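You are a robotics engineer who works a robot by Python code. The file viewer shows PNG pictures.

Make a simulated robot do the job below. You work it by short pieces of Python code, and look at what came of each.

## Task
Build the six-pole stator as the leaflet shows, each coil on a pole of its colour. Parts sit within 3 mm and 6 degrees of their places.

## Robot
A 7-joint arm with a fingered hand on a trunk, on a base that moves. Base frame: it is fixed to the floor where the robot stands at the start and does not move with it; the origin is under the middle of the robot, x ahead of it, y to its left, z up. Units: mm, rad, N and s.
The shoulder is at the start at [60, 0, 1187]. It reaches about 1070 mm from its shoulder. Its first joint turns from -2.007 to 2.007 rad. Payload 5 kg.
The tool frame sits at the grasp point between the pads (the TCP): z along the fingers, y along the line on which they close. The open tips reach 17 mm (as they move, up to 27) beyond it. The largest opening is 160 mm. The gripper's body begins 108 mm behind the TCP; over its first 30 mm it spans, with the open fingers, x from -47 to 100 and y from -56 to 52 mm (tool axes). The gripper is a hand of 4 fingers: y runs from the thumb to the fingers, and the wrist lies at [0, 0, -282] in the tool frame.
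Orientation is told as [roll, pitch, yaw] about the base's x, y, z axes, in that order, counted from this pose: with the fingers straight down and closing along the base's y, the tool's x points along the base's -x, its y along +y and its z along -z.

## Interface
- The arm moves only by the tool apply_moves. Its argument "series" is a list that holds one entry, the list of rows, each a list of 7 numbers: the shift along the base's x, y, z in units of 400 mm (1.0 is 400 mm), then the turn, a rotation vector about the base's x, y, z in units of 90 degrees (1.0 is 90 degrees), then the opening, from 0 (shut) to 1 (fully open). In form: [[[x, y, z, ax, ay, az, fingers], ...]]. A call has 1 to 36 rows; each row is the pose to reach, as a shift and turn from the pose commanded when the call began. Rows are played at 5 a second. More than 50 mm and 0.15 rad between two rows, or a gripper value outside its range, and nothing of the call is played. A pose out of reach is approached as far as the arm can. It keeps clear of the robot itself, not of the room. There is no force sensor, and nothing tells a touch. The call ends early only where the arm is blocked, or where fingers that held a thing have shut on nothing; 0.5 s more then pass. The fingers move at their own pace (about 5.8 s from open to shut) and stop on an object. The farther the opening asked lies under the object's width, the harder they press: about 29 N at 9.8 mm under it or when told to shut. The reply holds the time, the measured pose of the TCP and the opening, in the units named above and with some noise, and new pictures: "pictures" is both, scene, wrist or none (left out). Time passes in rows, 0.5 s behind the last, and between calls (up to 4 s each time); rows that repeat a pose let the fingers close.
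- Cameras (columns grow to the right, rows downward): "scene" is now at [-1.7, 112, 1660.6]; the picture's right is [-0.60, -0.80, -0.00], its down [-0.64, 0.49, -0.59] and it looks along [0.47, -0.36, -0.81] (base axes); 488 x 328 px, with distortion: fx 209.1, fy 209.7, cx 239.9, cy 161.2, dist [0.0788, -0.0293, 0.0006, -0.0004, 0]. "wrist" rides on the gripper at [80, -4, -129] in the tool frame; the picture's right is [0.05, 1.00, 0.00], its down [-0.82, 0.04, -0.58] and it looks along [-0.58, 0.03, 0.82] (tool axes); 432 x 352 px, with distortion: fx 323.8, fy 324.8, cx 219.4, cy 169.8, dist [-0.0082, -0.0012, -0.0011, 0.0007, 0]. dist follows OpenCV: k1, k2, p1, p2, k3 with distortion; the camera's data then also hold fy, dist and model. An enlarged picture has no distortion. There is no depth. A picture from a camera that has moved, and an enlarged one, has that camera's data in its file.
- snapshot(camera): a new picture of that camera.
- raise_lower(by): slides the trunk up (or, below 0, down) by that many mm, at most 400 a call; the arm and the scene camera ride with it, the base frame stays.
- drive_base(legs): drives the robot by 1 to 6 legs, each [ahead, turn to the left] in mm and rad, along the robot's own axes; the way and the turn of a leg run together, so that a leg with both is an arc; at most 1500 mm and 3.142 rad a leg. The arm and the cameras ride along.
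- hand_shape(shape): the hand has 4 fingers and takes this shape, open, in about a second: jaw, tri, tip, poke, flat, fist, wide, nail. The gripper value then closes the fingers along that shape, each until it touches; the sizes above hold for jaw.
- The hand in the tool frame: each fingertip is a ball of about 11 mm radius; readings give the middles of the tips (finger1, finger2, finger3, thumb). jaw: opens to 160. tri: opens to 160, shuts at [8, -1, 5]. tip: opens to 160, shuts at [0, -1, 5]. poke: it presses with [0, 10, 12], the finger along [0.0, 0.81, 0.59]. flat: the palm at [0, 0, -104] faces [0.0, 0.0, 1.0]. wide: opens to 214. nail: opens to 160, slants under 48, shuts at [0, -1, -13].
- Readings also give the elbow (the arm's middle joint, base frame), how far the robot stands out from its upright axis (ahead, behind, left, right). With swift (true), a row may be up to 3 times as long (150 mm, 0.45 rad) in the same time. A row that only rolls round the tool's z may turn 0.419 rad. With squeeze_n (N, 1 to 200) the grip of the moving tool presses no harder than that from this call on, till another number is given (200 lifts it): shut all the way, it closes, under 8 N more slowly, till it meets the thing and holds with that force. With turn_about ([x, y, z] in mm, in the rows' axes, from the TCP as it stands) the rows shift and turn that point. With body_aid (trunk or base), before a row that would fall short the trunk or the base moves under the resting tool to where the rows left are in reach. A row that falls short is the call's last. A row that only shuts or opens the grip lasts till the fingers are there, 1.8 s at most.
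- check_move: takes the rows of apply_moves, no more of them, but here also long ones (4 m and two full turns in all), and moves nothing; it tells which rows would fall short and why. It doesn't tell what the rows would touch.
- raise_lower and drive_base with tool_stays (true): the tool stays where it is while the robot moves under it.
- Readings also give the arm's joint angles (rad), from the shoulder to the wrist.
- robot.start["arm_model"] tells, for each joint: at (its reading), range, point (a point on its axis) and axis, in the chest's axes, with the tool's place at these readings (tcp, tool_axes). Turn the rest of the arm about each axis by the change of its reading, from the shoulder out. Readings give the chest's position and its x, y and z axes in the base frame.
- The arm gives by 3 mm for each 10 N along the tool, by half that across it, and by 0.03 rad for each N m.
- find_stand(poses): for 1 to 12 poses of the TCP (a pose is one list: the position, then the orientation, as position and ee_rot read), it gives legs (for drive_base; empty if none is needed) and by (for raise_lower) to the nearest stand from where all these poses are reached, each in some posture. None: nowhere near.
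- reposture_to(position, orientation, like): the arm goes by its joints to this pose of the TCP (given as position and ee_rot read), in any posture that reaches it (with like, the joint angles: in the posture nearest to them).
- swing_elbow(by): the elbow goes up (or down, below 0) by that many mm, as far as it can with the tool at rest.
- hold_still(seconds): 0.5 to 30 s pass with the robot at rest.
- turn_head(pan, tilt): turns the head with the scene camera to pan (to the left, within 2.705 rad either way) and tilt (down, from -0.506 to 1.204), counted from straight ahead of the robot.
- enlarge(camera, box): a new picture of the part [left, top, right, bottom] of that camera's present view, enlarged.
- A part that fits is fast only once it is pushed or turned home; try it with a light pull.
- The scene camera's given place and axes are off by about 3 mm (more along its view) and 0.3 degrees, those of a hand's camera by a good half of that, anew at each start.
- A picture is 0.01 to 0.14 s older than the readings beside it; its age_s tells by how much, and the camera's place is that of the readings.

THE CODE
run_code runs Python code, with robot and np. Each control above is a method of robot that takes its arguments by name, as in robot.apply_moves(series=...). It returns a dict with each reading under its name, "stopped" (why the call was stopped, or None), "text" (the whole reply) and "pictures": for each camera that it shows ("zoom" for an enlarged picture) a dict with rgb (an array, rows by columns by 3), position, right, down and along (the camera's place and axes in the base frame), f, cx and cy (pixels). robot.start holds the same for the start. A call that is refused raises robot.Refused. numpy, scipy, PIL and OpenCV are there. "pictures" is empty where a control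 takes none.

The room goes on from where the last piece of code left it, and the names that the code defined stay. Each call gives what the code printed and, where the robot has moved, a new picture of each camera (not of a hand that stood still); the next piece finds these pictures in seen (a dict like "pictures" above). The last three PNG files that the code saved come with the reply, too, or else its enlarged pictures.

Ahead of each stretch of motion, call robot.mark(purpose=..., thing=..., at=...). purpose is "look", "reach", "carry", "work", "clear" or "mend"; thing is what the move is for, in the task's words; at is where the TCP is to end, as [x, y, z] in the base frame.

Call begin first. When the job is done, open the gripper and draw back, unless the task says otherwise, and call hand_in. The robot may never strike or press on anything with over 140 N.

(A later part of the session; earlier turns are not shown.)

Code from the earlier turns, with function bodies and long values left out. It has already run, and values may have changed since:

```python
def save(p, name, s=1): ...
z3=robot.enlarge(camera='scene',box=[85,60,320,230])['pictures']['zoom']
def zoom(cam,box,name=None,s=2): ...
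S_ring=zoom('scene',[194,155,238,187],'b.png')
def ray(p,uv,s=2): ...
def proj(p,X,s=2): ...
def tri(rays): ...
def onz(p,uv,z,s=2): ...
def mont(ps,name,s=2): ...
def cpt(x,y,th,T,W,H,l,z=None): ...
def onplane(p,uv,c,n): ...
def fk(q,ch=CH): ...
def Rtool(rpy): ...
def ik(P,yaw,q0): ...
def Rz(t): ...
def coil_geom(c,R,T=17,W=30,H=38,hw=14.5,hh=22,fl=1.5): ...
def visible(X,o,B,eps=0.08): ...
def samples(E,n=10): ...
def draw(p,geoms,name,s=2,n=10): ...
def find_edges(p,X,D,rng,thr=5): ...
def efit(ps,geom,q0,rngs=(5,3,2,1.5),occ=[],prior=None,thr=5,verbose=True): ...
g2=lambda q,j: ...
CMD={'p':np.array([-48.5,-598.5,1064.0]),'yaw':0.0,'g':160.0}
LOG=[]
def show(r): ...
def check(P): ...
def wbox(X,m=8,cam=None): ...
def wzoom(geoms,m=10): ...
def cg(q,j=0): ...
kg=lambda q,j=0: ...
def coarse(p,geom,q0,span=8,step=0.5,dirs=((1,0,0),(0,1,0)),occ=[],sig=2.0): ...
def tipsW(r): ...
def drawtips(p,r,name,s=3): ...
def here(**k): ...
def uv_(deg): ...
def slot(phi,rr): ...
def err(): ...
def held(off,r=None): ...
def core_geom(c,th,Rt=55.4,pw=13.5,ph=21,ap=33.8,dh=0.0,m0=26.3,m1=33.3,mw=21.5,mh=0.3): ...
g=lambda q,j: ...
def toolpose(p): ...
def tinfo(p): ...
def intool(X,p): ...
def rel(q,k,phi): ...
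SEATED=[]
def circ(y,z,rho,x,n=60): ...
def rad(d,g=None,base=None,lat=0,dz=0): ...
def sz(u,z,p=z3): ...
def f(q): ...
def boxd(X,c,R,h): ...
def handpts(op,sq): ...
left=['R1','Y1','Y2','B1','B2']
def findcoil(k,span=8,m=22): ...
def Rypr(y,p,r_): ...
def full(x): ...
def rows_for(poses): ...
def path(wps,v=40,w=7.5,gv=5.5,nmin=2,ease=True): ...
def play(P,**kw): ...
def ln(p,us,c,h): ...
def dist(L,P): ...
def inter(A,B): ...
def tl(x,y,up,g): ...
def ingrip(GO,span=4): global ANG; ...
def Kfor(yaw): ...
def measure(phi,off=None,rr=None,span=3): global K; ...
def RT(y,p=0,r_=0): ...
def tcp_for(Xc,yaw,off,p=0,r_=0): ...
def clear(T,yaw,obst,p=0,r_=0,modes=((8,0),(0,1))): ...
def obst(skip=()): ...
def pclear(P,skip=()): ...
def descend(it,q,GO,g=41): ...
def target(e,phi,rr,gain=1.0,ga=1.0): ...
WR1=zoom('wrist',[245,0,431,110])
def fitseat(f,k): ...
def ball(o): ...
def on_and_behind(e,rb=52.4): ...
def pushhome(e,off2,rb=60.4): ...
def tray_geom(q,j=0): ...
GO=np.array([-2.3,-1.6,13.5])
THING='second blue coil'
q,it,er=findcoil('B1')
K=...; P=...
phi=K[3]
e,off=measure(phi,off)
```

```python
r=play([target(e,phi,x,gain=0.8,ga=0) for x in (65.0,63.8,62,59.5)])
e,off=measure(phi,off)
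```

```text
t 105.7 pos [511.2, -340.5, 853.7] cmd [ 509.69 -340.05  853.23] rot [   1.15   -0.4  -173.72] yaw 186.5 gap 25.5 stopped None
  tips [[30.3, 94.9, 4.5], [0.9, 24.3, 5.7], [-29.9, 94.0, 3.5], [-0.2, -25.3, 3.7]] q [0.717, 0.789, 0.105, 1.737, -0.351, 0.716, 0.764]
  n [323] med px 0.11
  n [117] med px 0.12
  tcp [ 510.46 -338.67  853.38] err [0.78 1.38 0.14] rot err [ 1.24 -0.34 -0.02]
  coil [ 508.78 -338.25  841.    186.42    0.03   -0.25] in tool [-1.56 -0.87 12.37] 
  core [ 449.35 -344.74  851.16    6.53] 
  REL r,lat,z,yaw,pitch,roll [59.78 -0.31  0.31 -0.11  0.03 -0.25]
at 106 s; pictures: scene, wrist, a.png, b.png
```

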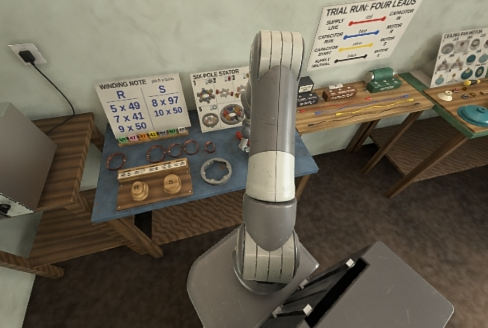

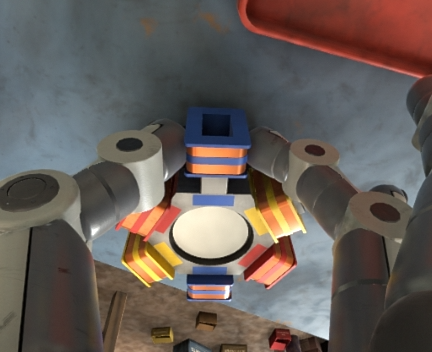

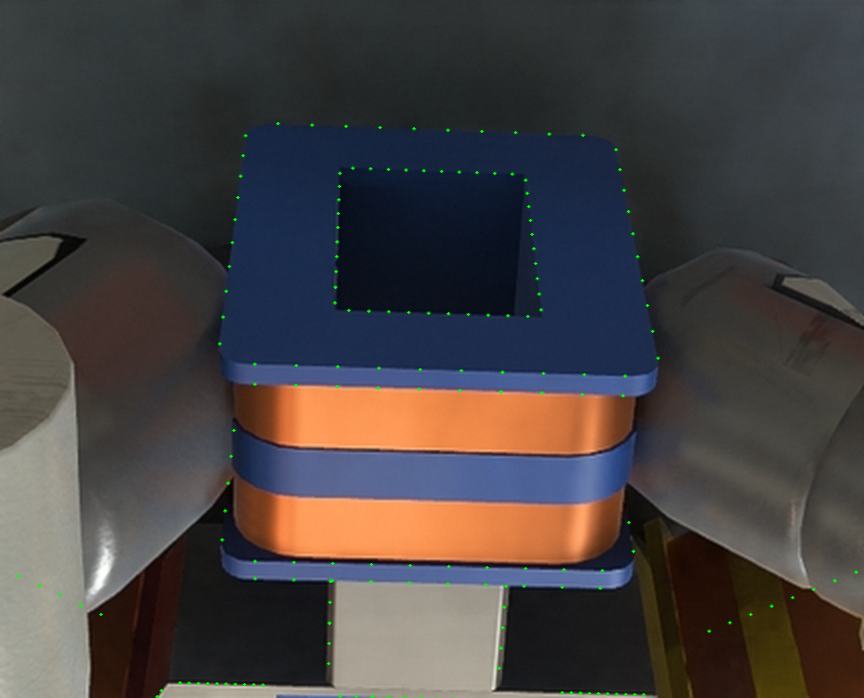

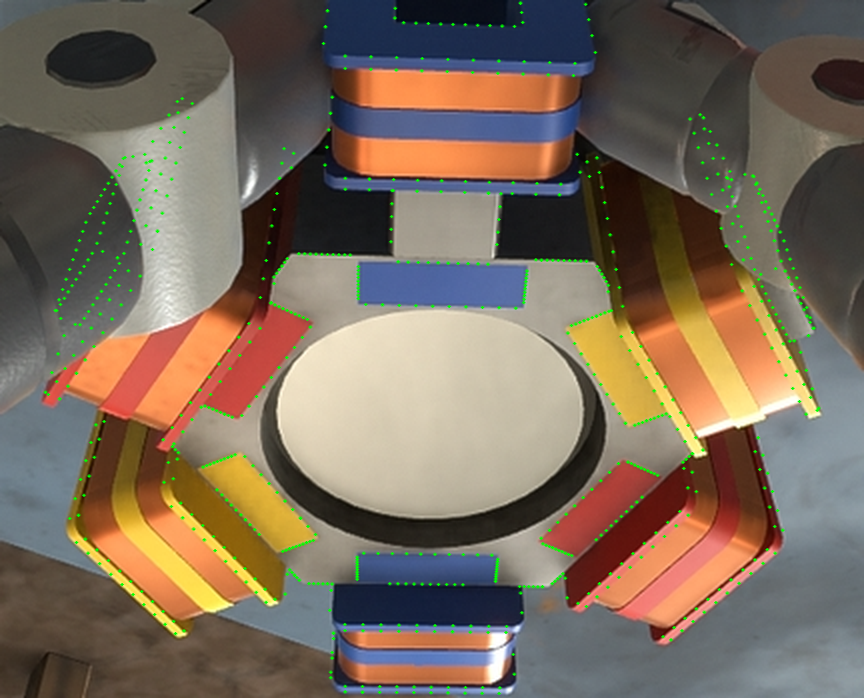

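```python
r0=on_and_behind(e,rb=52.4)
e,off2=measure(phi,rr=r0);print(ball(off2))
if abs(e[0]-r0)<2.5 and np.abs(e[3:]).max()<3 and abs(ball(off2)[1])<2.5:
    r=pushhome(e,off2);e,off2=measure(phi,rr=43)
    for f in SEATED: print(f,fitseat(f,K))
```

```text
t 106.7 pos [501.1, -341.0, 852.5] cmd [ 500.73 -340.87  853.05] rot [   1.32   -0.34 -173.55] yaw 186.5 gap 25.1 stopped None
  tips [[30.3, 94.9, 4.5], [0.9, 24.3, 5.7], [-29.9, 94.0, 3.5], [-0.2, -25.3, 3.7]] q [0.728, 0.777, 0.103, 1.765, -0.346, 0.695, 0.763]
t 109.5 pos [523.4, -338.2, 847.8] cmd [ 522.98 -338.36  847.71] rot [   1.2    -0.46 -173.43] yaw 186.5 gap 15.5 stopped None
  tips [[30.0, 119.2, -10.9], [0.4, 8.6, 2.2], [-29.7, 118.9, -10.1], [-0.3, -16.3, 1.9]] q [0.696, 0.817, 0.099, 1.7, -0.347, 0.726, 0.771]
  n [330] med px 0.12
  n [79] med px 0.16
  tcp [ 523.44 -338.3   847.36] err [ 0.45  0.06 -0.34] rot err [ 1.18 -0.47 -0.07]
  coil [ 499.33 -340.5   840.33  185.08    0.06   -1.68] in tool [-24.14  -0.67   7.22] 
  core [ 449.72 -346.13  851.23    6.5 ] 
  REL r,lat,z,yaw,pitch,roll [49.93 -0.02 -0.43 -1.42  0.06 -1.68]
(np.float64(24.154722039020424), np.float64(0.9174811792431307), np.float64(2.026164103736108))
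t 110.6 pos [510.4, -339.6, 848.5] cmd [ 509.46 -340.53  847.71] rot [   1.2    -0.29 -173.38] yaw 186.5 gap 14.4 stopped None
  tips [[30.3, 125.1, -14.8], [-0.4, 17.1, 5.9], [-29.1, 124.8, -14.7], [0.6, -19.9, 3.8]] q [0.712, 0.796, 0.098, 1.738, -0.34, 0.702, 0.764]
  n [304] med px 0.16
  n [92] med px 0.16
  tcp [ 509.7  -338.85  848.5 ] err [0.24 1.68 0.8 ] rot err [ 1.25 -0.28  0.03]
  coil [ 490.8  -341.41  840.66  186.4     0.21   -0.15] in tool [-19.03   0.22   7.94] 
  core [ 448.33 -345.93  851.55    6.53] 
  REL r,lat,z,yaw,pitch,roll [42.71 -0.34 -0.42 -0.13  0.21 -0.15]
246.3 [43.39 -0.83 -0.85 -0.1 ]
66.3 [42.79  0.29 -0.27 -0.  ]
306.2 [42.89  0.16 -0.38 -0.12]
126.4 [42.49 -0.57 -0.03 -0.05]
186.5 [43.5   0.41 -0.75  0.  ]
at 111 s; pictures: scene, wrist, a.png, b.png
```

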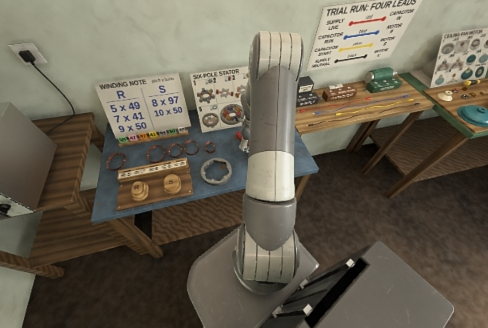

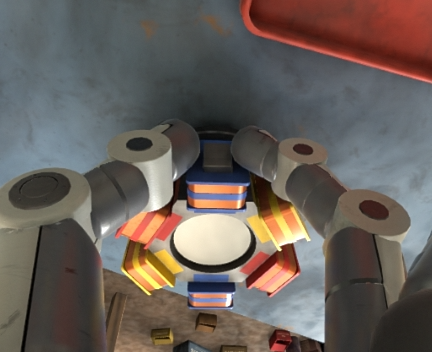

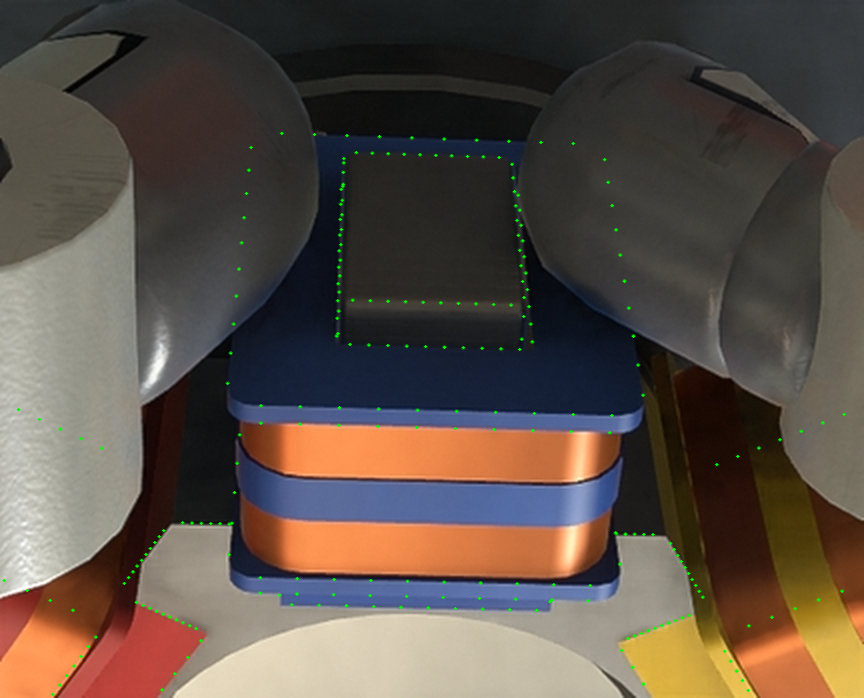

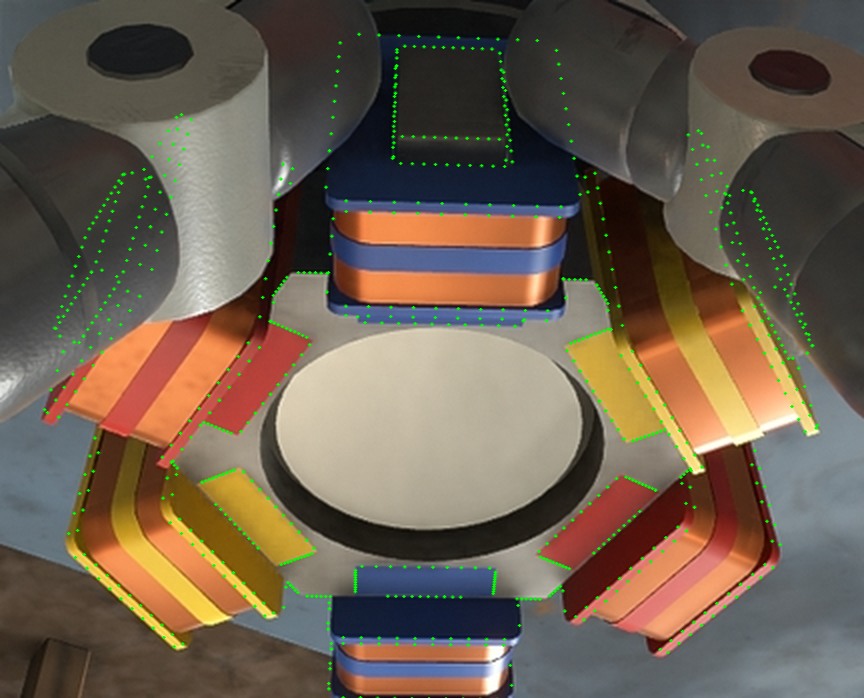

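```python
SEATED.append(6.5)
def ring_geom(c,R,ap=56.1,Ro=73.8,H=21.5,t0=53.5,t1=70,tw=12,th=2.0):
    # c = centre of the top face; tabs on the local x axis and every 60 degrees
    E=[];B=[];c=np.array(c,float);hs=ap*np.tan(np.pi/6)
    for k in range(6):
        Rk=R@Rz(k*np.pi/3);g=lambda *v:c+Rk@np.array(v,float)
        for s in(-1,1):
            E.append((g(ap,s*(tw/2+2),0),g(ap,s*(hs-1.5),0)))
            E.append((g(ap,s*1,-H),g(ap,s*(hs-1.5),-H)))
            E.append((g(t0+1,s*tw/2,th),g(t1-1,s*tw/2,th)))
        E.append((g(t0,-tw/2+1,th),g(t0,tw/2-1,th)));E.append((g(t1,-tw/2+1,th),g(t1,tw/2-1,th)))
        for a in(-22,-8,8,22):
            for z in(0,-H): E.append((g(*(uv_(a-1.5)*Ro+[0,0,z])),g(*(uv_(a+1.5)*Ro+[0,0,z]))))
        B.append((g(ap+4,0,-H/2),Rk,np.array([4,hs+3,H/2])))
        B.append((g((t0+t1)/2,0,th/2),Rk,np.array([(t1-t0)/2,tw/2,th/2])))
        for a in(-22.5,-7.5,7.5,22.5): B.append((g(*(uv_(a)*(Ro-5.7)+[0,0,-H/2])),Rk@Rz(np.radians(a)),np.array([5,9.6,H/2])))
    return E,B
Sr=zoom('scene',[194,155,238,187])
rn=['ap','Ro','H','t0','t1','tw','th']
# table height in the scene camera's own frame, from the core: pole top 853 <-> 851.1 true, bench 799.7 true
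zt=853-(851.1-799.75)
g=lambda q,j:ring_geom([q[0],q[1],zt+q[5]],Rz(np.radians(q[2])),*q[3:])
for p in (S_ring,Sr):
    q=efit([p],g,[513.2,-136,10.1,56.05,73.75,21.5,53.5,70,12,2],rngs=(4,3,2,2));print(q)
draw(Sr,[g(q,0)],'a.png');RD=dict(zip(rn,q[3:]));ringS=q[:3]
def rg(q,j=0): return ring_geom(q[:3],Rypr(q[3],*(q[4:6] if len(q)>4 else (0,0))).as_matrix(),**RD)
qw=efit([WR1],rg,coarse(WR1,rg,[517,-132,821.5,10.1],span=5),rngs=(5,3,2));print(qw);draw(WR1,[rg(qw)],'b.png')
for u,z in[((443,515),800),((440,510),810),((428,425),810),((420,375),830),((397,480),830)]:
    d=onz(z3,u,z)[:2]-ringS[:2];print(u,d@uv_(66.3)[:2],d@uv_(156.3)[:2])
```

```text
n [710] med px 0.13
[ 513.07 -135.74   10.04   56.1    73.59   21.89   53.03   68.7    11.65    2.51]
  n [723] med px 0.13
[ 513.15 -135.79   10.05   56.12   73.61   21.89   53.04   71.04   11.66    2.61]
  n [219] med px 0.1
[ 516.14 -132.39  823.16    9.92]
(443, 515) 124.33238354016797 86.21335498107018
(440, 510) 125.82278838052613 84.55030439508344
(428, 425) 128.1269654673411 -37.76785657539455
(420, 375) 128.23139432347799 -102.55777531924538
(397, 480) 167.84933331159212 45.21288241521689
at 111 s; pictures: a.png, b.png
```

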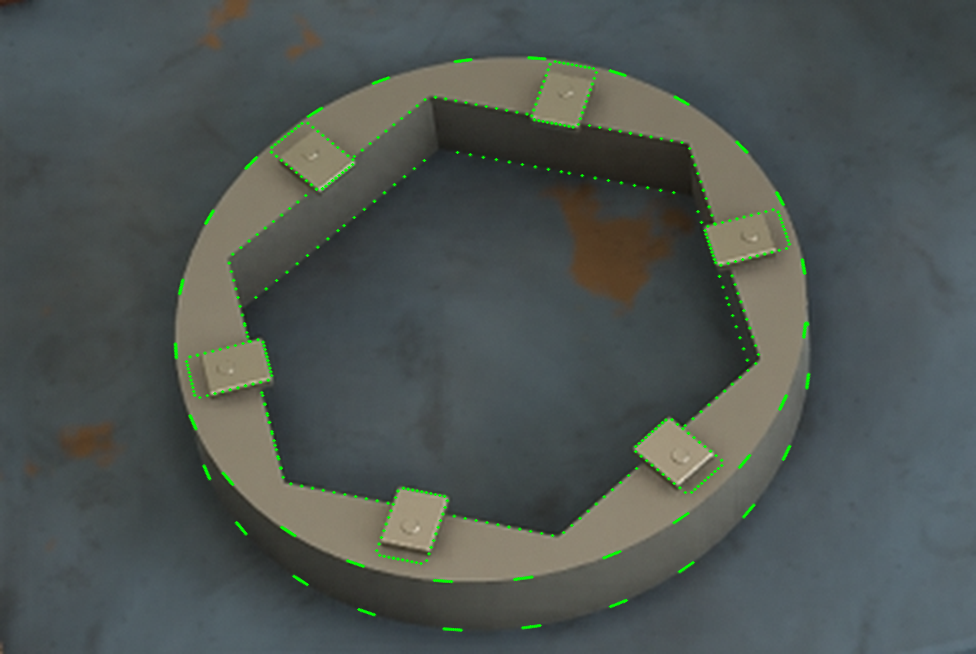

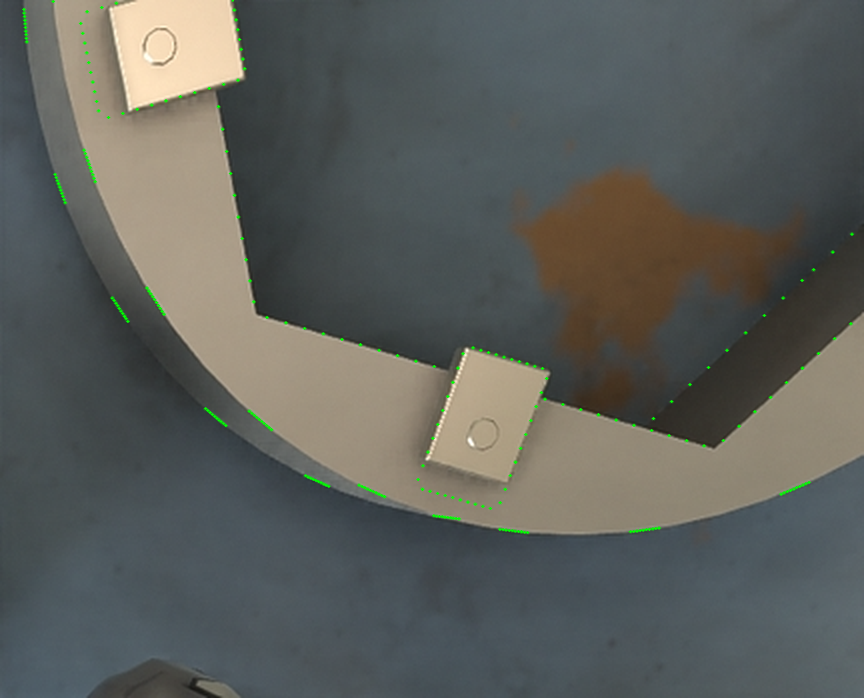

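```python
RD['t1']=68.0;THING='outer ring'
P=path([rad(7,17,dz=3),rad(12,26,dz=42),[520,-240,900,188.5,50,0,1.0],[517,-130.5,868,190,75,0,0.9]],v=24,w=5.5)
pclear(P[2:]);check(P)
robot.mark(purpose='reach',thing=THING,at=[517,-131,821])
r=play(P)
r=robot.hand_shape(shape='jaw');CMD['g']=160;LOG.append((dict(CMD),r));show(r)
def findring(q0,span=5):
    a=wzoom([rg(q0)],8)
    q=efit([a],rg,coarse(a,rg,q0,span=span),rngs=(5,3,2,1.5),thr=3);draw(a,[rg(q)],'a.png');tinfo(a)
    print('  ring',q,'in tool',intool(q,a));return q,intool(q,a),a
qr,it,RA=findring([517,-131,821.7,10])
```

```text
12 {'c66': (27.8, 7), 'c6': (20.3, 0), 'p6': (27.6, 0), 'c306': (27.5, 3)}
every row is in reach
fingertips at the last pose, as now bent (base frame): [[568.0, -248.0, 885.0], [520.0, -148.0, 863.0], [509.0, -258.0, 885.0], [514.0, -111.0, 864.0]]
t 113.7 pos [516.8, -129.2, 867.5] cmd [ 517.  -130.5  868. ] rot [   0.69   -0.17 -170.11] yaw 190.0 gap 74.0 stopped None
  tips [[30.3, 125.1, -14.8], [0.1, 46.8, 6.6], [-29.1, 124.8, -14.7], [-0.6, -50.1, 3.9]] q [0.367, 0.62, 0.112, 2.042, -0.309, 0.56, 1.127]
t 114.6 pos [516.6, -129.5, 867.7] cmd [ 517.  -130.5  868. ] rot [   0.57    0.   -170.17] yaw 190.0 gap 159.7 stopped None
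  tips [[30.6, 90.9, 6.5], [0.1, 90.9, 6.3], [-29.9, 90.1, 5.4], [-0.6, -88.3, 6.3]] q [0.368, 0.62, 0.113, 2.042, -0.309, 0.56, 1.126]
  n [586] med px 0.25
  tcp [ 517.3  -129.79  867.07] err [ 0.3   0.71 -0.93] rot err [ 0.7   0.2  -0.13]
  ring [ 517.9  -130.02  821.54    9.86] in tool [ 0.4  -0.23 45.53]
at 115 s; pictures: scene, wrist, a.png
```

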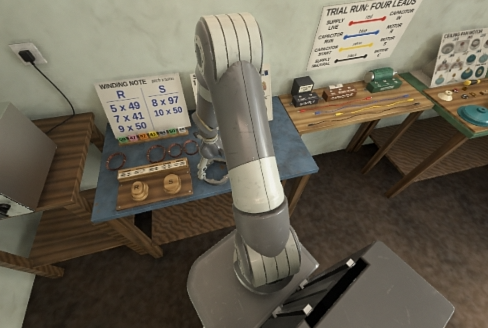

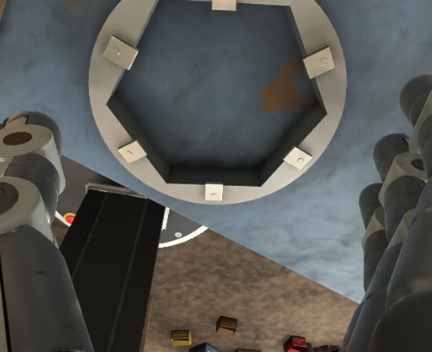

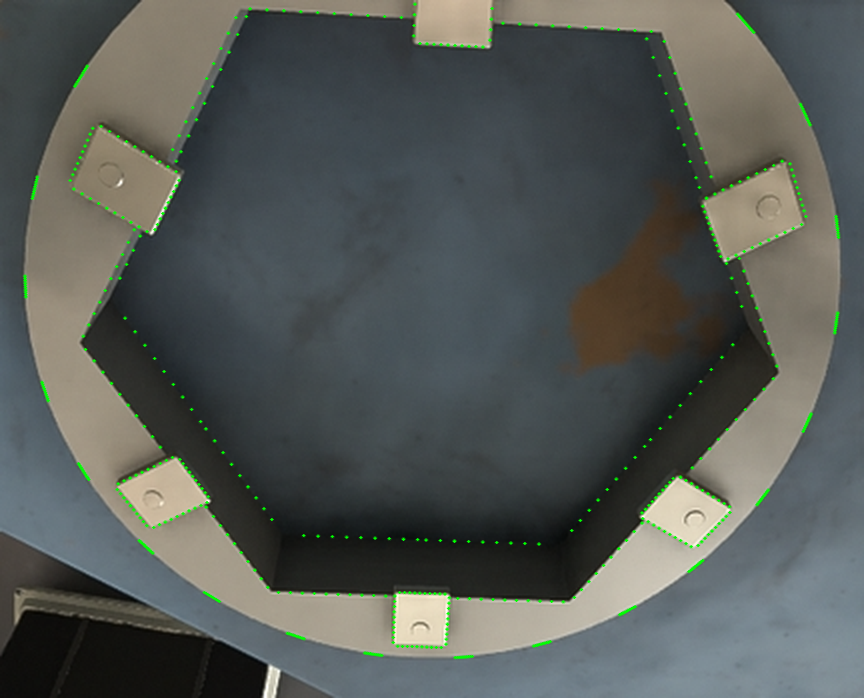

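```python
g=lambda q,j:ring_geom(q[:3],Rz(np.radians(q[3])),q[4],73.6,*q[5:])
q=efit([RA],g,np.r_[qr,56.1,21.9,53,68,11.66,2.6],rngs=(3,2,1.5),thr=3);print(q)
RD=dict(zip(rn,[q[4],73.6,*q[5:]]))
GR=np.array([0,-0.6,-1.8])
T=CMD['p']+RT(190,0,0.7)@(it-GR)
r=play(path([[T[0],T[1],845,189.9,160],[*T,189.9,160]],v=12))
qr,it,RA=findring(qr,3)
```

```text
n [591] med px 0.17
[ 517.99 -130.01  821.56    9.84   56.09   21.81   52.94   67.19   11.6     3.22]
t 116.5 pos [517.8, -130.3, 820.8] cmd [ 517.55 -131.37  820.68] rot [   0.57    0.   -170.17] yaw 189.9 gap 159.5 stopped None
  tips [[30.6, 90.9, 6.5], [0.3, 91.1, 6.2], [-29.9, 90.1, 5.4], [-0.2, -94.1, 4.0]] q [0.361, 0.728, 0.103, 2.019, -0.325, 0.464, 1.187]
  n [615] med px 0.17
  tcp [ 517.06 -130.55  820.2 ] err [-0.49  0.82 -0.48] rot err [0.71 0.04 0.02]
  ring [ 516.43 -129.84  821.08    9.89] in tool [-0.5  -0.79 -0.9 ]
at 116 s; pictures: scene, wrist, a.png
```

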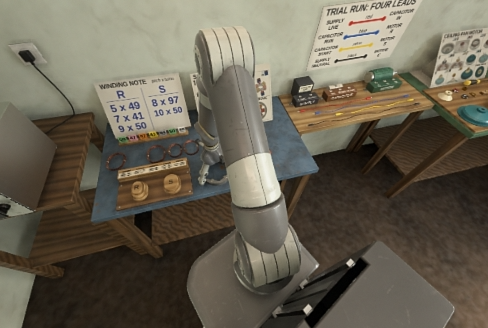

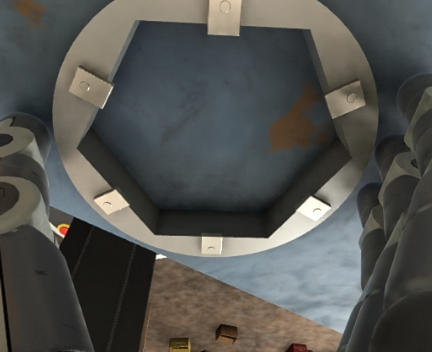

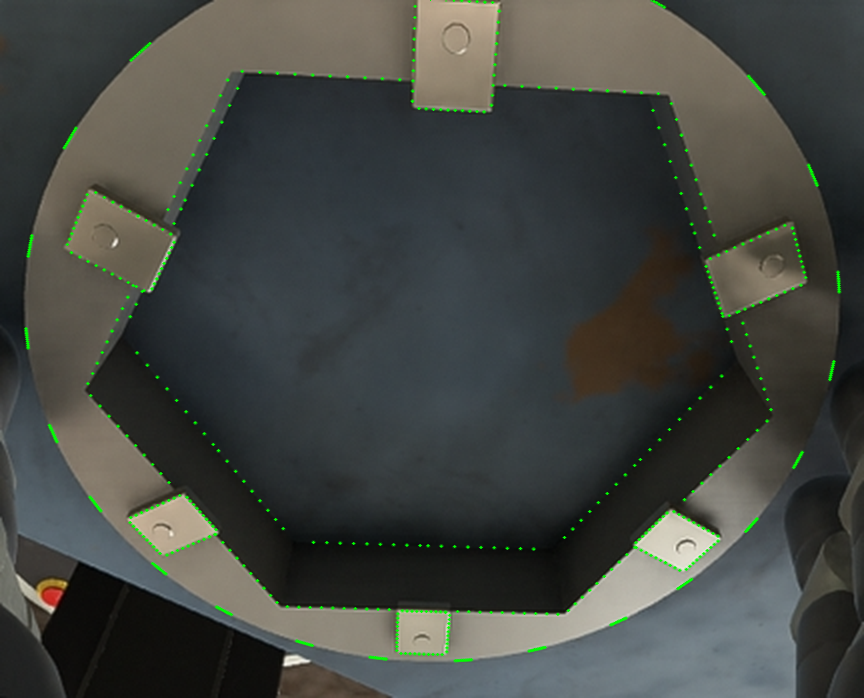

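```python
r=play([here(g=122)],squeeze_n=30)
qr,it,RA=findring(np.r_[qr,0,0],3)
```

```text
t 117.8 pos [516.0, -130.3, 822.9] cmd [ 517.55 -131.37  820.68] rot [   0.57    0.   -170.17] yaw 189.9 gap 139.3 stopped None
  tips [[30.3, 76.7, 7.1], [-0.1, 82.1, 6.1], [-29.9, 75.6, 6.8], [-0.4, -81.6, 4.9]] q [0.361, 0.728, 0.105, 2.021, -0.323, 0.463, 1.187]
  n [598] med px 0.16
  tcp [ 516.86 -130.77  820.16] err [-0.69  0.6  -0.52] rot err [ 0.73 -0.   -0.01]
  ring [ 516.96 -130.76  821.21    9.88    0.01   -0.01] in tool [ 0.1   0.01 -1.05]
at 118 s; pictures: scene, wrist, a.png
```

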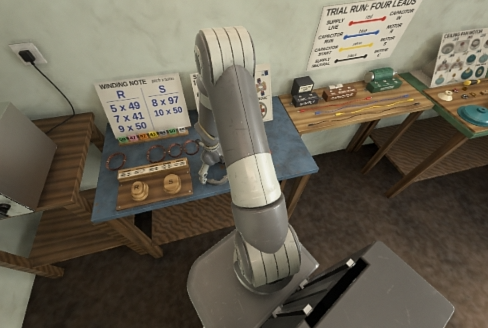

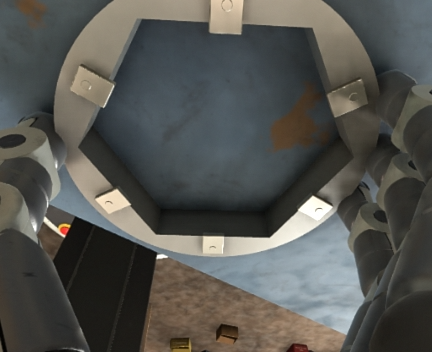

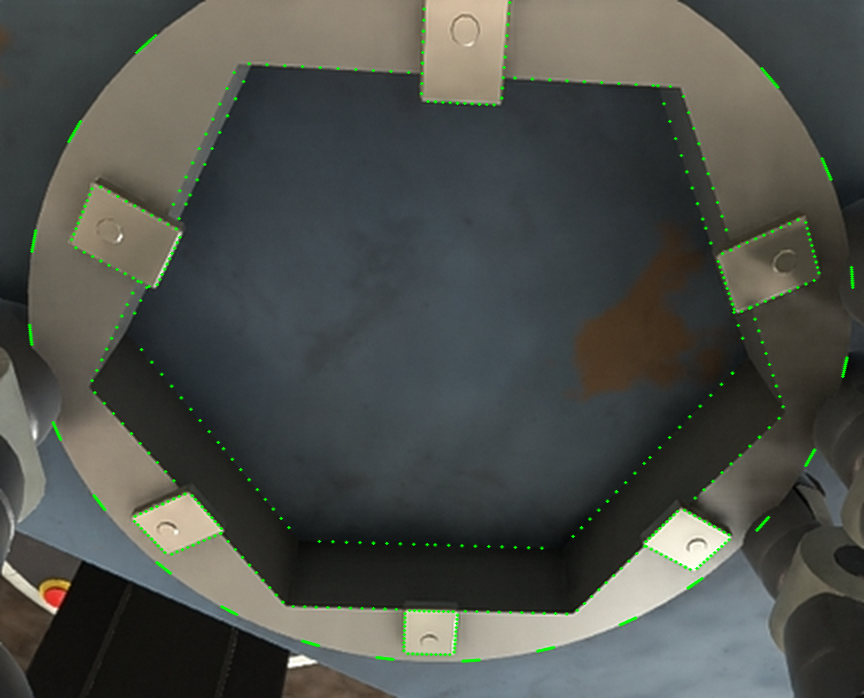

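```python
robot.mark(purpose='carry',thing=THING,at=[449.5,-346.5,851])
r=play(path([here(z=870)],v=12))
qr,it,RA=findring(qr+[0,0,47,0,0,0],4)
```

```text
t 119.6 pos [518.8, -130.4, 871.3] cmd [ 517.55 -131.37  870.  ] rot [   0.57   -0.06 -170.17] yaw 189.9 gap 138.5 stopped None
  tips [[30.3, 76.7, 7.1], [-0.1, 82.1, 6.1], [-29.9, 75.6, 6.8], [0.5, -83.6, 5.3]] q [0.377, 0.613, 0.124, 2.04, -0.319, 0.572, 1.129]
  n [607] med px 0.17
  tcp [ 517.31 -130.    870.91] err [-0.25  1.37  0.91] rot err [ 0.72 -0.11 -0.06]
  ring [ 517.35 -129.78  871.61    9.79    0.06    0.05] in tool [ 0.08 -0.2  -0.71]
at 120 s; pictures: scene, wrist, a.png
```

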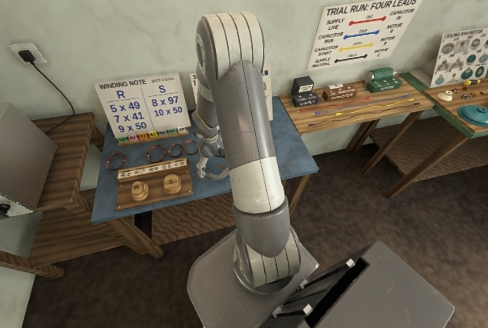

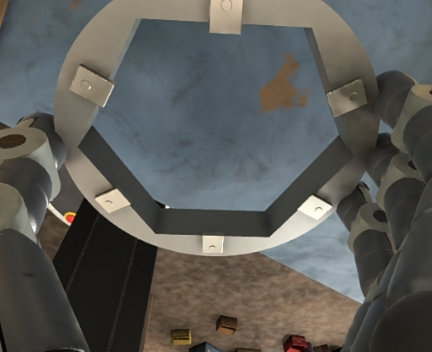

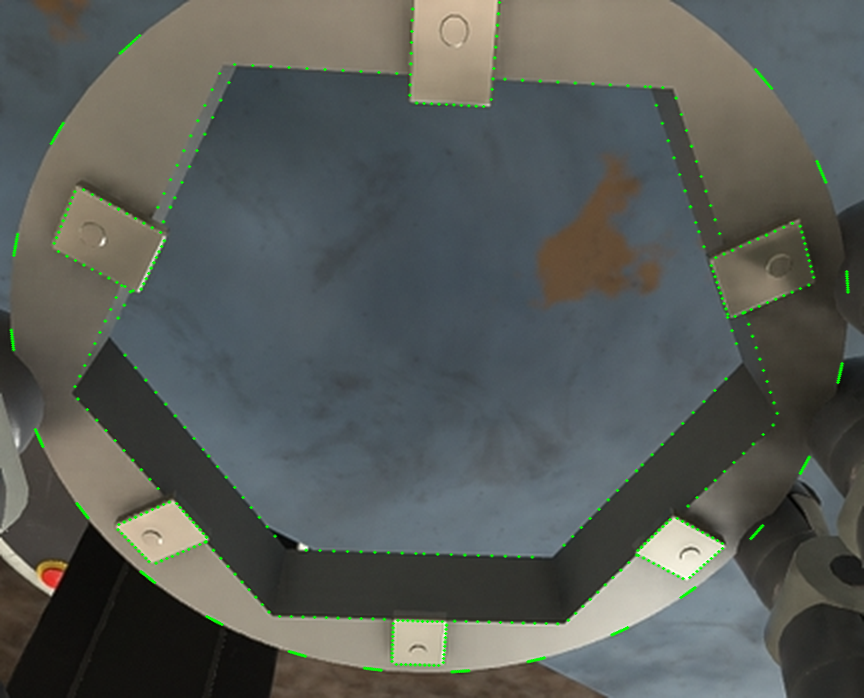

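```python
offR=it.copy();K=np.array([449.2,-345.6,851.2,6.5])
P=path([[505,-170,894,189.3,122],[455,-328,897,186.9,122],[449.0,-346.6,887,186.6,122]],v=26)
check(P);r=play(P)
def seatg(k): return [cg(np.r_[k[:3]+uv_(k[3]+60*i)*42.8-[0,0,10.93],k[3]+60*i]) for i in range(6)]
def asm(k,j=0):
    G=[kg(k)]+seatg(k);return sum([g[0] for g in G],[]),sum([g[1] for g in G],[])
def mring():
    global K,offR
    w=robot.snapshot(camera='wrist')['pictures']['wrist'];t,Rr=toolpose(w)
    q0=np.r_[t+Rr@offR,CMD['yaw'],0,0];a=wzoom([rg(q0)],8);b=wzoom([kg(K)],8)
    oc=asm(K)[1]
    q=efit([a],rg,q0,rngs=(3,2,1.5),thr=3,occ=oc);ro=rg(q)[1]
    k2=efit([b],asm,coarse(b,asm,K,span=4,occ=ro),rngs=(4,3,2),occ=ro)
    k=efit([b],kg,k2,rngs=(3,2,1.5),occ=ro+sum([g[1] for g in seatg(k2)],[]))
    draw(a,[rg(q),asm(k)],'a.png');draw(b,[rg(q),asm(k)],'b.png');tinfo(a);offR=intool(q,a);K=k
    E=[np.r_[q[:3]-kk[:3],(q[3]-kk[3]+30)%60-30,q[4:]] for kk in(k,k2)]
    print('  ring',q,'in tool',offR,'\n  core',k,k2,'\n  REL',E[0],E[1]);return (E[0]+E[1])/2
er=mring()
```

```text
every row is in reach
fingertips at the last pose, as now bent (base frame): [[488.0, -419.0, 882.0], [459.0, -428.0, 883.0], [428.0, -425.0, 882.0], [440.0, -264.0, 881.0]]
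t 122.5 pos [450.4, -345.9, 886.5] cmd [ 449.  -346.6  887. ] rot [   0.86   -0.29 -173.26] yaw 186.6 gap 138.5 stopped None
  tips [[30.3, 76.7, 7.1], [-0.1, 82.1, 6.1], [-29.9, 75.6, 6.8], [0.5, -83.6, 5.3]] q [0.812, 0.651, 0.115, 1.899, -0.326, 0.688, 0.681]
  n [605] med px 0.18
  n [695] med px 0.17
  n [326] med px 0.11
  tcp [ 449.16 -344.62  885.52] err [ 0.16  1.98 -1.48] rot err [ 0.94 -0.24  0.13]
  ring [ 449.23 -344.39  886.24  186.7    -0.14    0.17] in tool [ 0.1  -0.21 -0.72] 
  core [ 448.03 -345.92  850.15    6.39] [ 448.12 -345.91  850.31    6.37] 
  REL [ 1.2   1.53 36.08  0.3  -0.14  0.17] [ 1.11  1.52 35.92  0.33 -0.14  0.17]
at 122 s; pictures: scene, wrist, a.png, b.png
```

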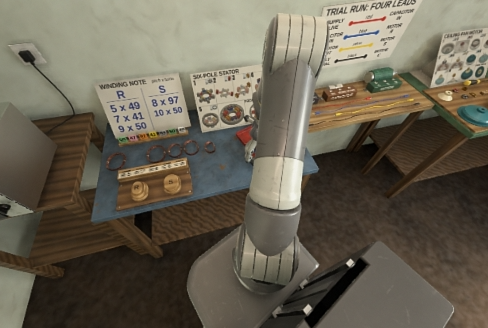

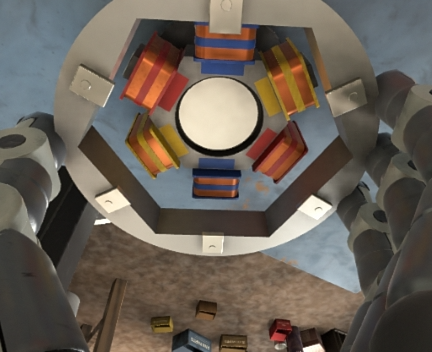

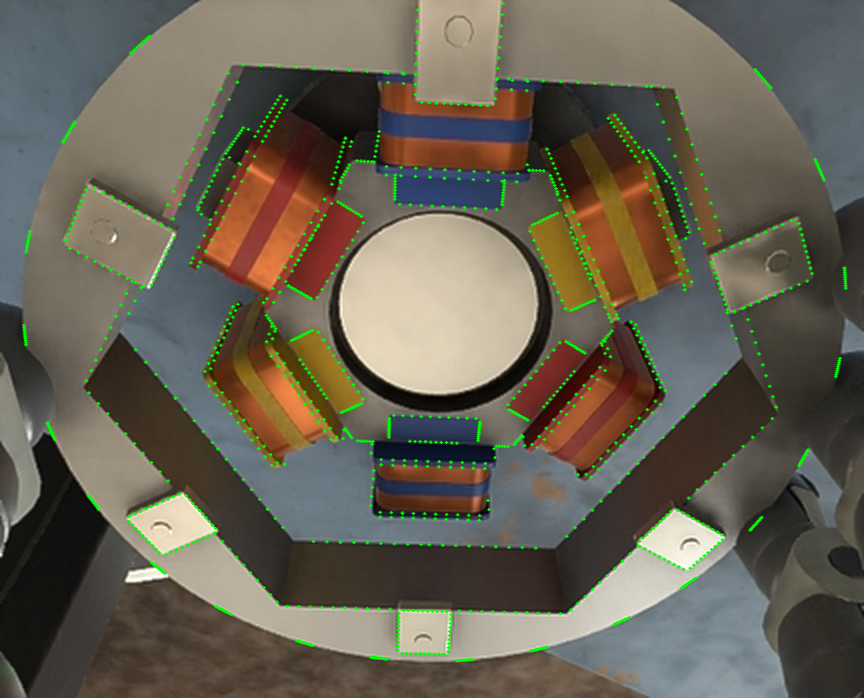

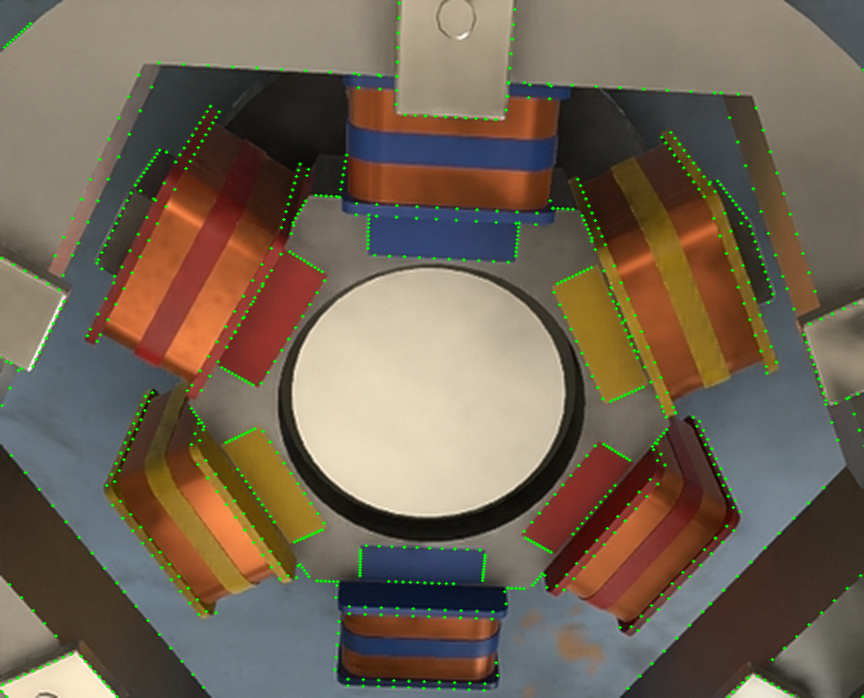

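```python
def rtarget(er,z,gain=1.0,ga=1.0):
    return [CMD['p'][0]-gain*er[0],CMD['p'][1]-gain*er[1],CMD['p'][2]+z-er[2],CMD['yaw']-ga*er[3],CMD['g'],CMD['pitch']-ga*er[4],CMD['roll']-ga*er[5]]
r=play([rtarget(er,z,0.9,0.7) for z in (32,27.5,24.2)])
er=mring()
```

```text
t 123.5 pos [448.4, -347.7, 875.1] cmd [ 447.96 -347.97  875.2 ] rot [   0.52    0.06 -173.78] yaw 186.38 gap 138.5 stopped None
  tips [[30.3, 76.7, 7.1], [-0.1, 82.1, 6.1], [-29.9, 75.6, 6.8], [0.5, -83.6, 5.3]] q [0.82, 0.674, 0.115, 1.895, -0.314, 0.667, 0.681]
  n [609] med px 0.19
  n [688] med px 0.22
  n [323] med px 0.15
  tcp [ 447.87 -346.99  875.32] err [-0.09  0.98  0.12] rot err [ 0.54  0.08 -0.12]
  ring [ 447.94 -346.75  876.05  186.22    0.18   -0.23] in tool [ 0.1  -0.23 -0.73] 
  core [ 448.12 -346.26  851.24    6.45] [ 448.16 -346.26  851.3     6.43] 
  REL [-0.17 -0.49 24.81 -0.23  0.18 -0.23] [-0.22 -0.48 24.75 -0.21  0.18 -0.23]
at 124 s; pictures: scene, wrist, a.png, b.png
```

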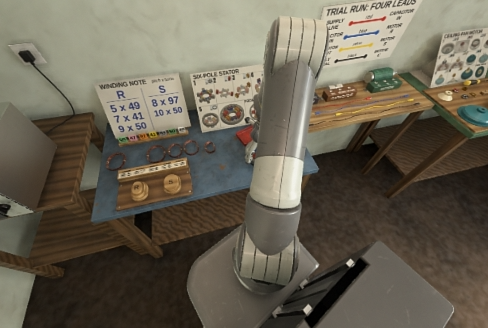

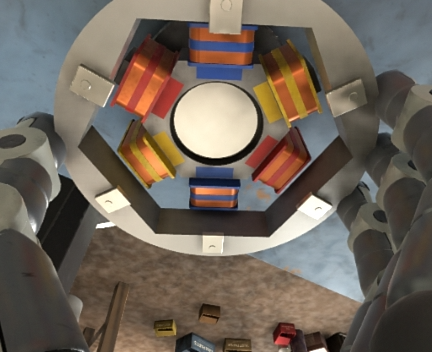

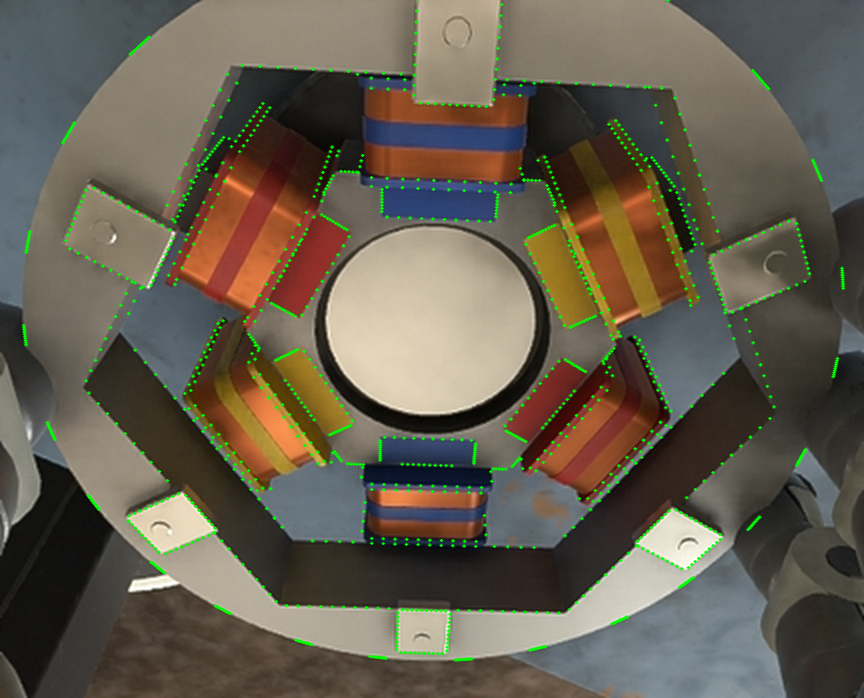

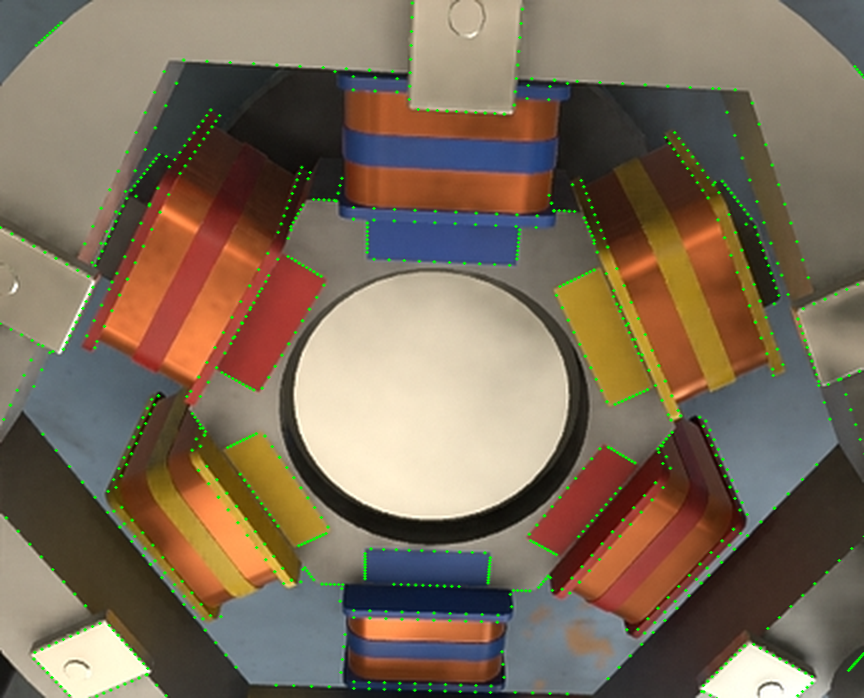

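```python
r=play([rtarget(er,z,0.7,0.4) for z in (23.5,22,20.3,18.5)])
er=mring()
```

```text
t 125.3 pos [449.7, -346.9, 870.3] cmd [ 448.1  -347.63  868.92] rot [   0.52   -0.06 -173.61] yaw 186.47 gap 138.4 stopped None
  tips [[30.3, 76.7, 7.1], [-0.1, 82.1, 6.1], [-29.9, 75.6, 6.8], [0.5, -83.6, 5.3]] q [0.819, 0.684, 0.112, 1.895, -0.312, 0.651, 0.686]
  n [575] med px 0.19
  n [694] med px 0.21
  n [322] med px 0.12
  tcp [ 447.32 -347.13  869.06] err [-0.77  0.5   0.14] rot err [ 0.53  0.06 -0.16]
  ring [ 447.42 -346.88  869.78  186.27    0.16   -0.24] in tool [ 0.12 -0.23 -0.73] 
  core [ 447.76 -346.69  850.95    6.49] [ 447.8  -346.69  851.03    6.46] 
  REL [-0.34 -0.19 18.83 -0.22  0.16 -0.24] [-0.38 -0.18 18.75 -0.2   0.16 -0.24]
at 125 s; pictures: scene, wrist, a.png, b.png
```

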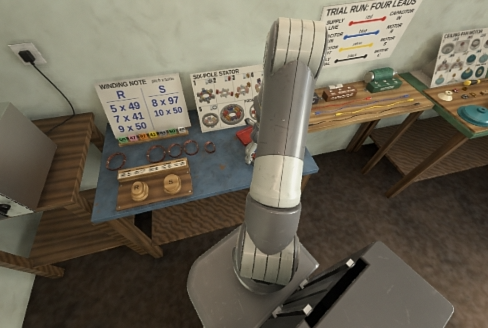

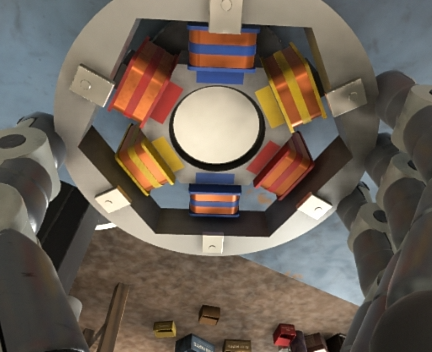

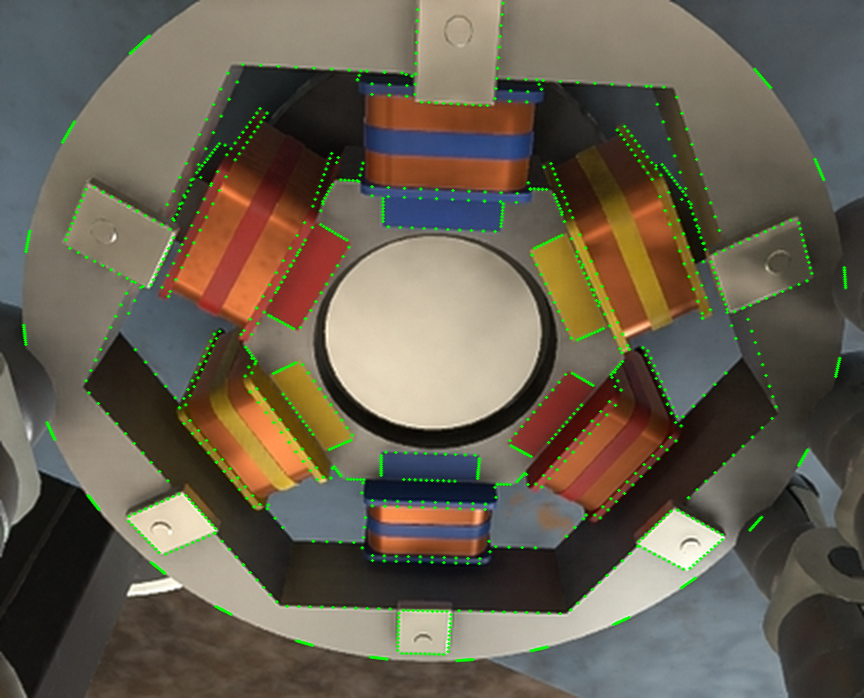

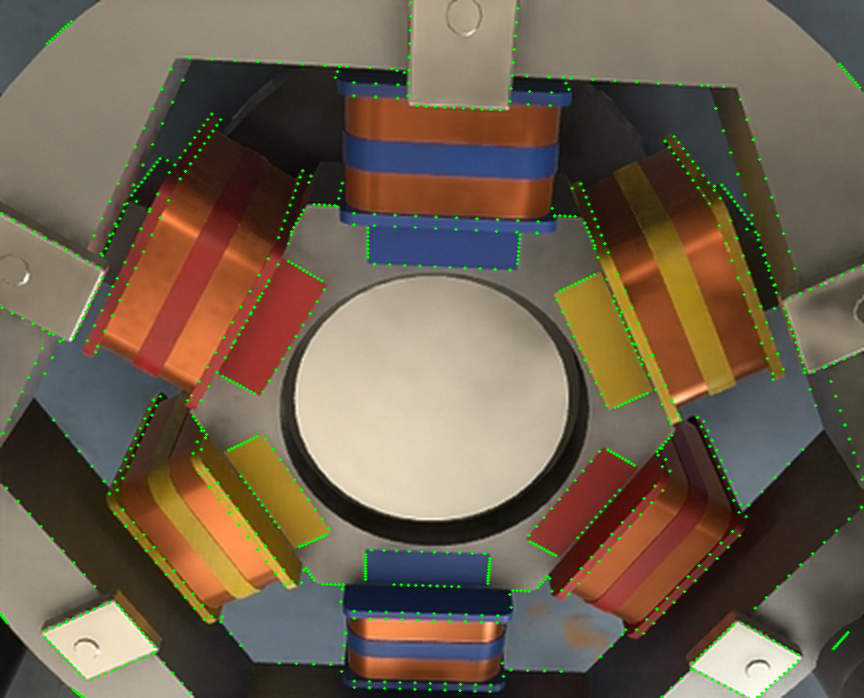

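```python
r=play([rtarget(er,z,0.7,0.5) for z in (15,11.5,8.5,5.5)])
er=mring()
if er[2]<6.8:
    T=rtarget(er,-1.2,0.5,0.5)
    robot.mark(purpose='work',thing=THING,at=T[:3])
    r=play([rtarget(er,z,0.5,0.5) for z in (2.8,0.5,-1.2)])
    er=mring()
```

```text
t 126.5 pos [448.7, -348.1, 855.8] cmd [ 448.35 -347.5   855.63] rot [   0.74   -0.06 -173.55] yaw 186.57 gap 138.4 stopped None
  tips [[30.3, 76.7, 7.1], [-0.1, 82.1, 6.1], [-29.9, 75.6, 6.8], [0.5, -83.6, 5.3]] q [0.808, 0.712, 0.103, 1.892, -0.311, 0.62, 0.698]
  n [549] med px 0.16
  n [706] med px 0.21
  n [316] med px 0.12
  tcp [ 448.78 -346.81  854.54] err [ 0.43  0.69 -1.09] rot err [ 0.78 -0.05 -0.07]
  ring [ 448.83 -346.51  855.23  186.46    0.06    0.02] in tool [ 0.08 -0.28 -0.7 ] 
  core [ 448.87 -346.09  849.97    6.4 ] [ 448.88 -346.1   850.02    6.32] 
  REL [-0.04 -0.41  5.26  0.06  0.06  0.02] [-0.06 -0.41  5.21  0.15  0.06  0.02]
t 127.3 pos [448.5, -347.5, 851.3] cmd [ 448.38 -347.29  849.19] rot [   0.74   -0.06 -173.38] yaw 186.52 gap 138.4 stopped None
  tips [[30.3, 76.7, 7.1], [-0.1, 82.1, 6.1], [-29.9, 75.6, 6.8], [0.5, -83.6, 5.3]] q [0.808, 0.723, 0.103, 1.89, -0.309, 0.611, 0.7]
  n [503] med px 0.2
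  n [698] med px 0.23
  n [312] med px 0.14
  tcp [ 447.88 -347.15  850.8 ] err [-0.49  0.14  1.6 ] rot err [0.76 0.11 0.08]
  ring [ 447.96 -346.86  851.63  186.57    0.07   -0.01] in tool [ 0.12 -0.27 -0.84] 
  core [ 448.24 -346.86  851.04    6.46] [ 448.32 -346.86  851.17    6.39] 
  REL [-0.27  0.    0.59  0.11  0.07 -0.01] [-0.35  0.    0.46  0.18  0.07 -0.01]
at 127 s; pictures: scene, wrist, a.png, b.png
```

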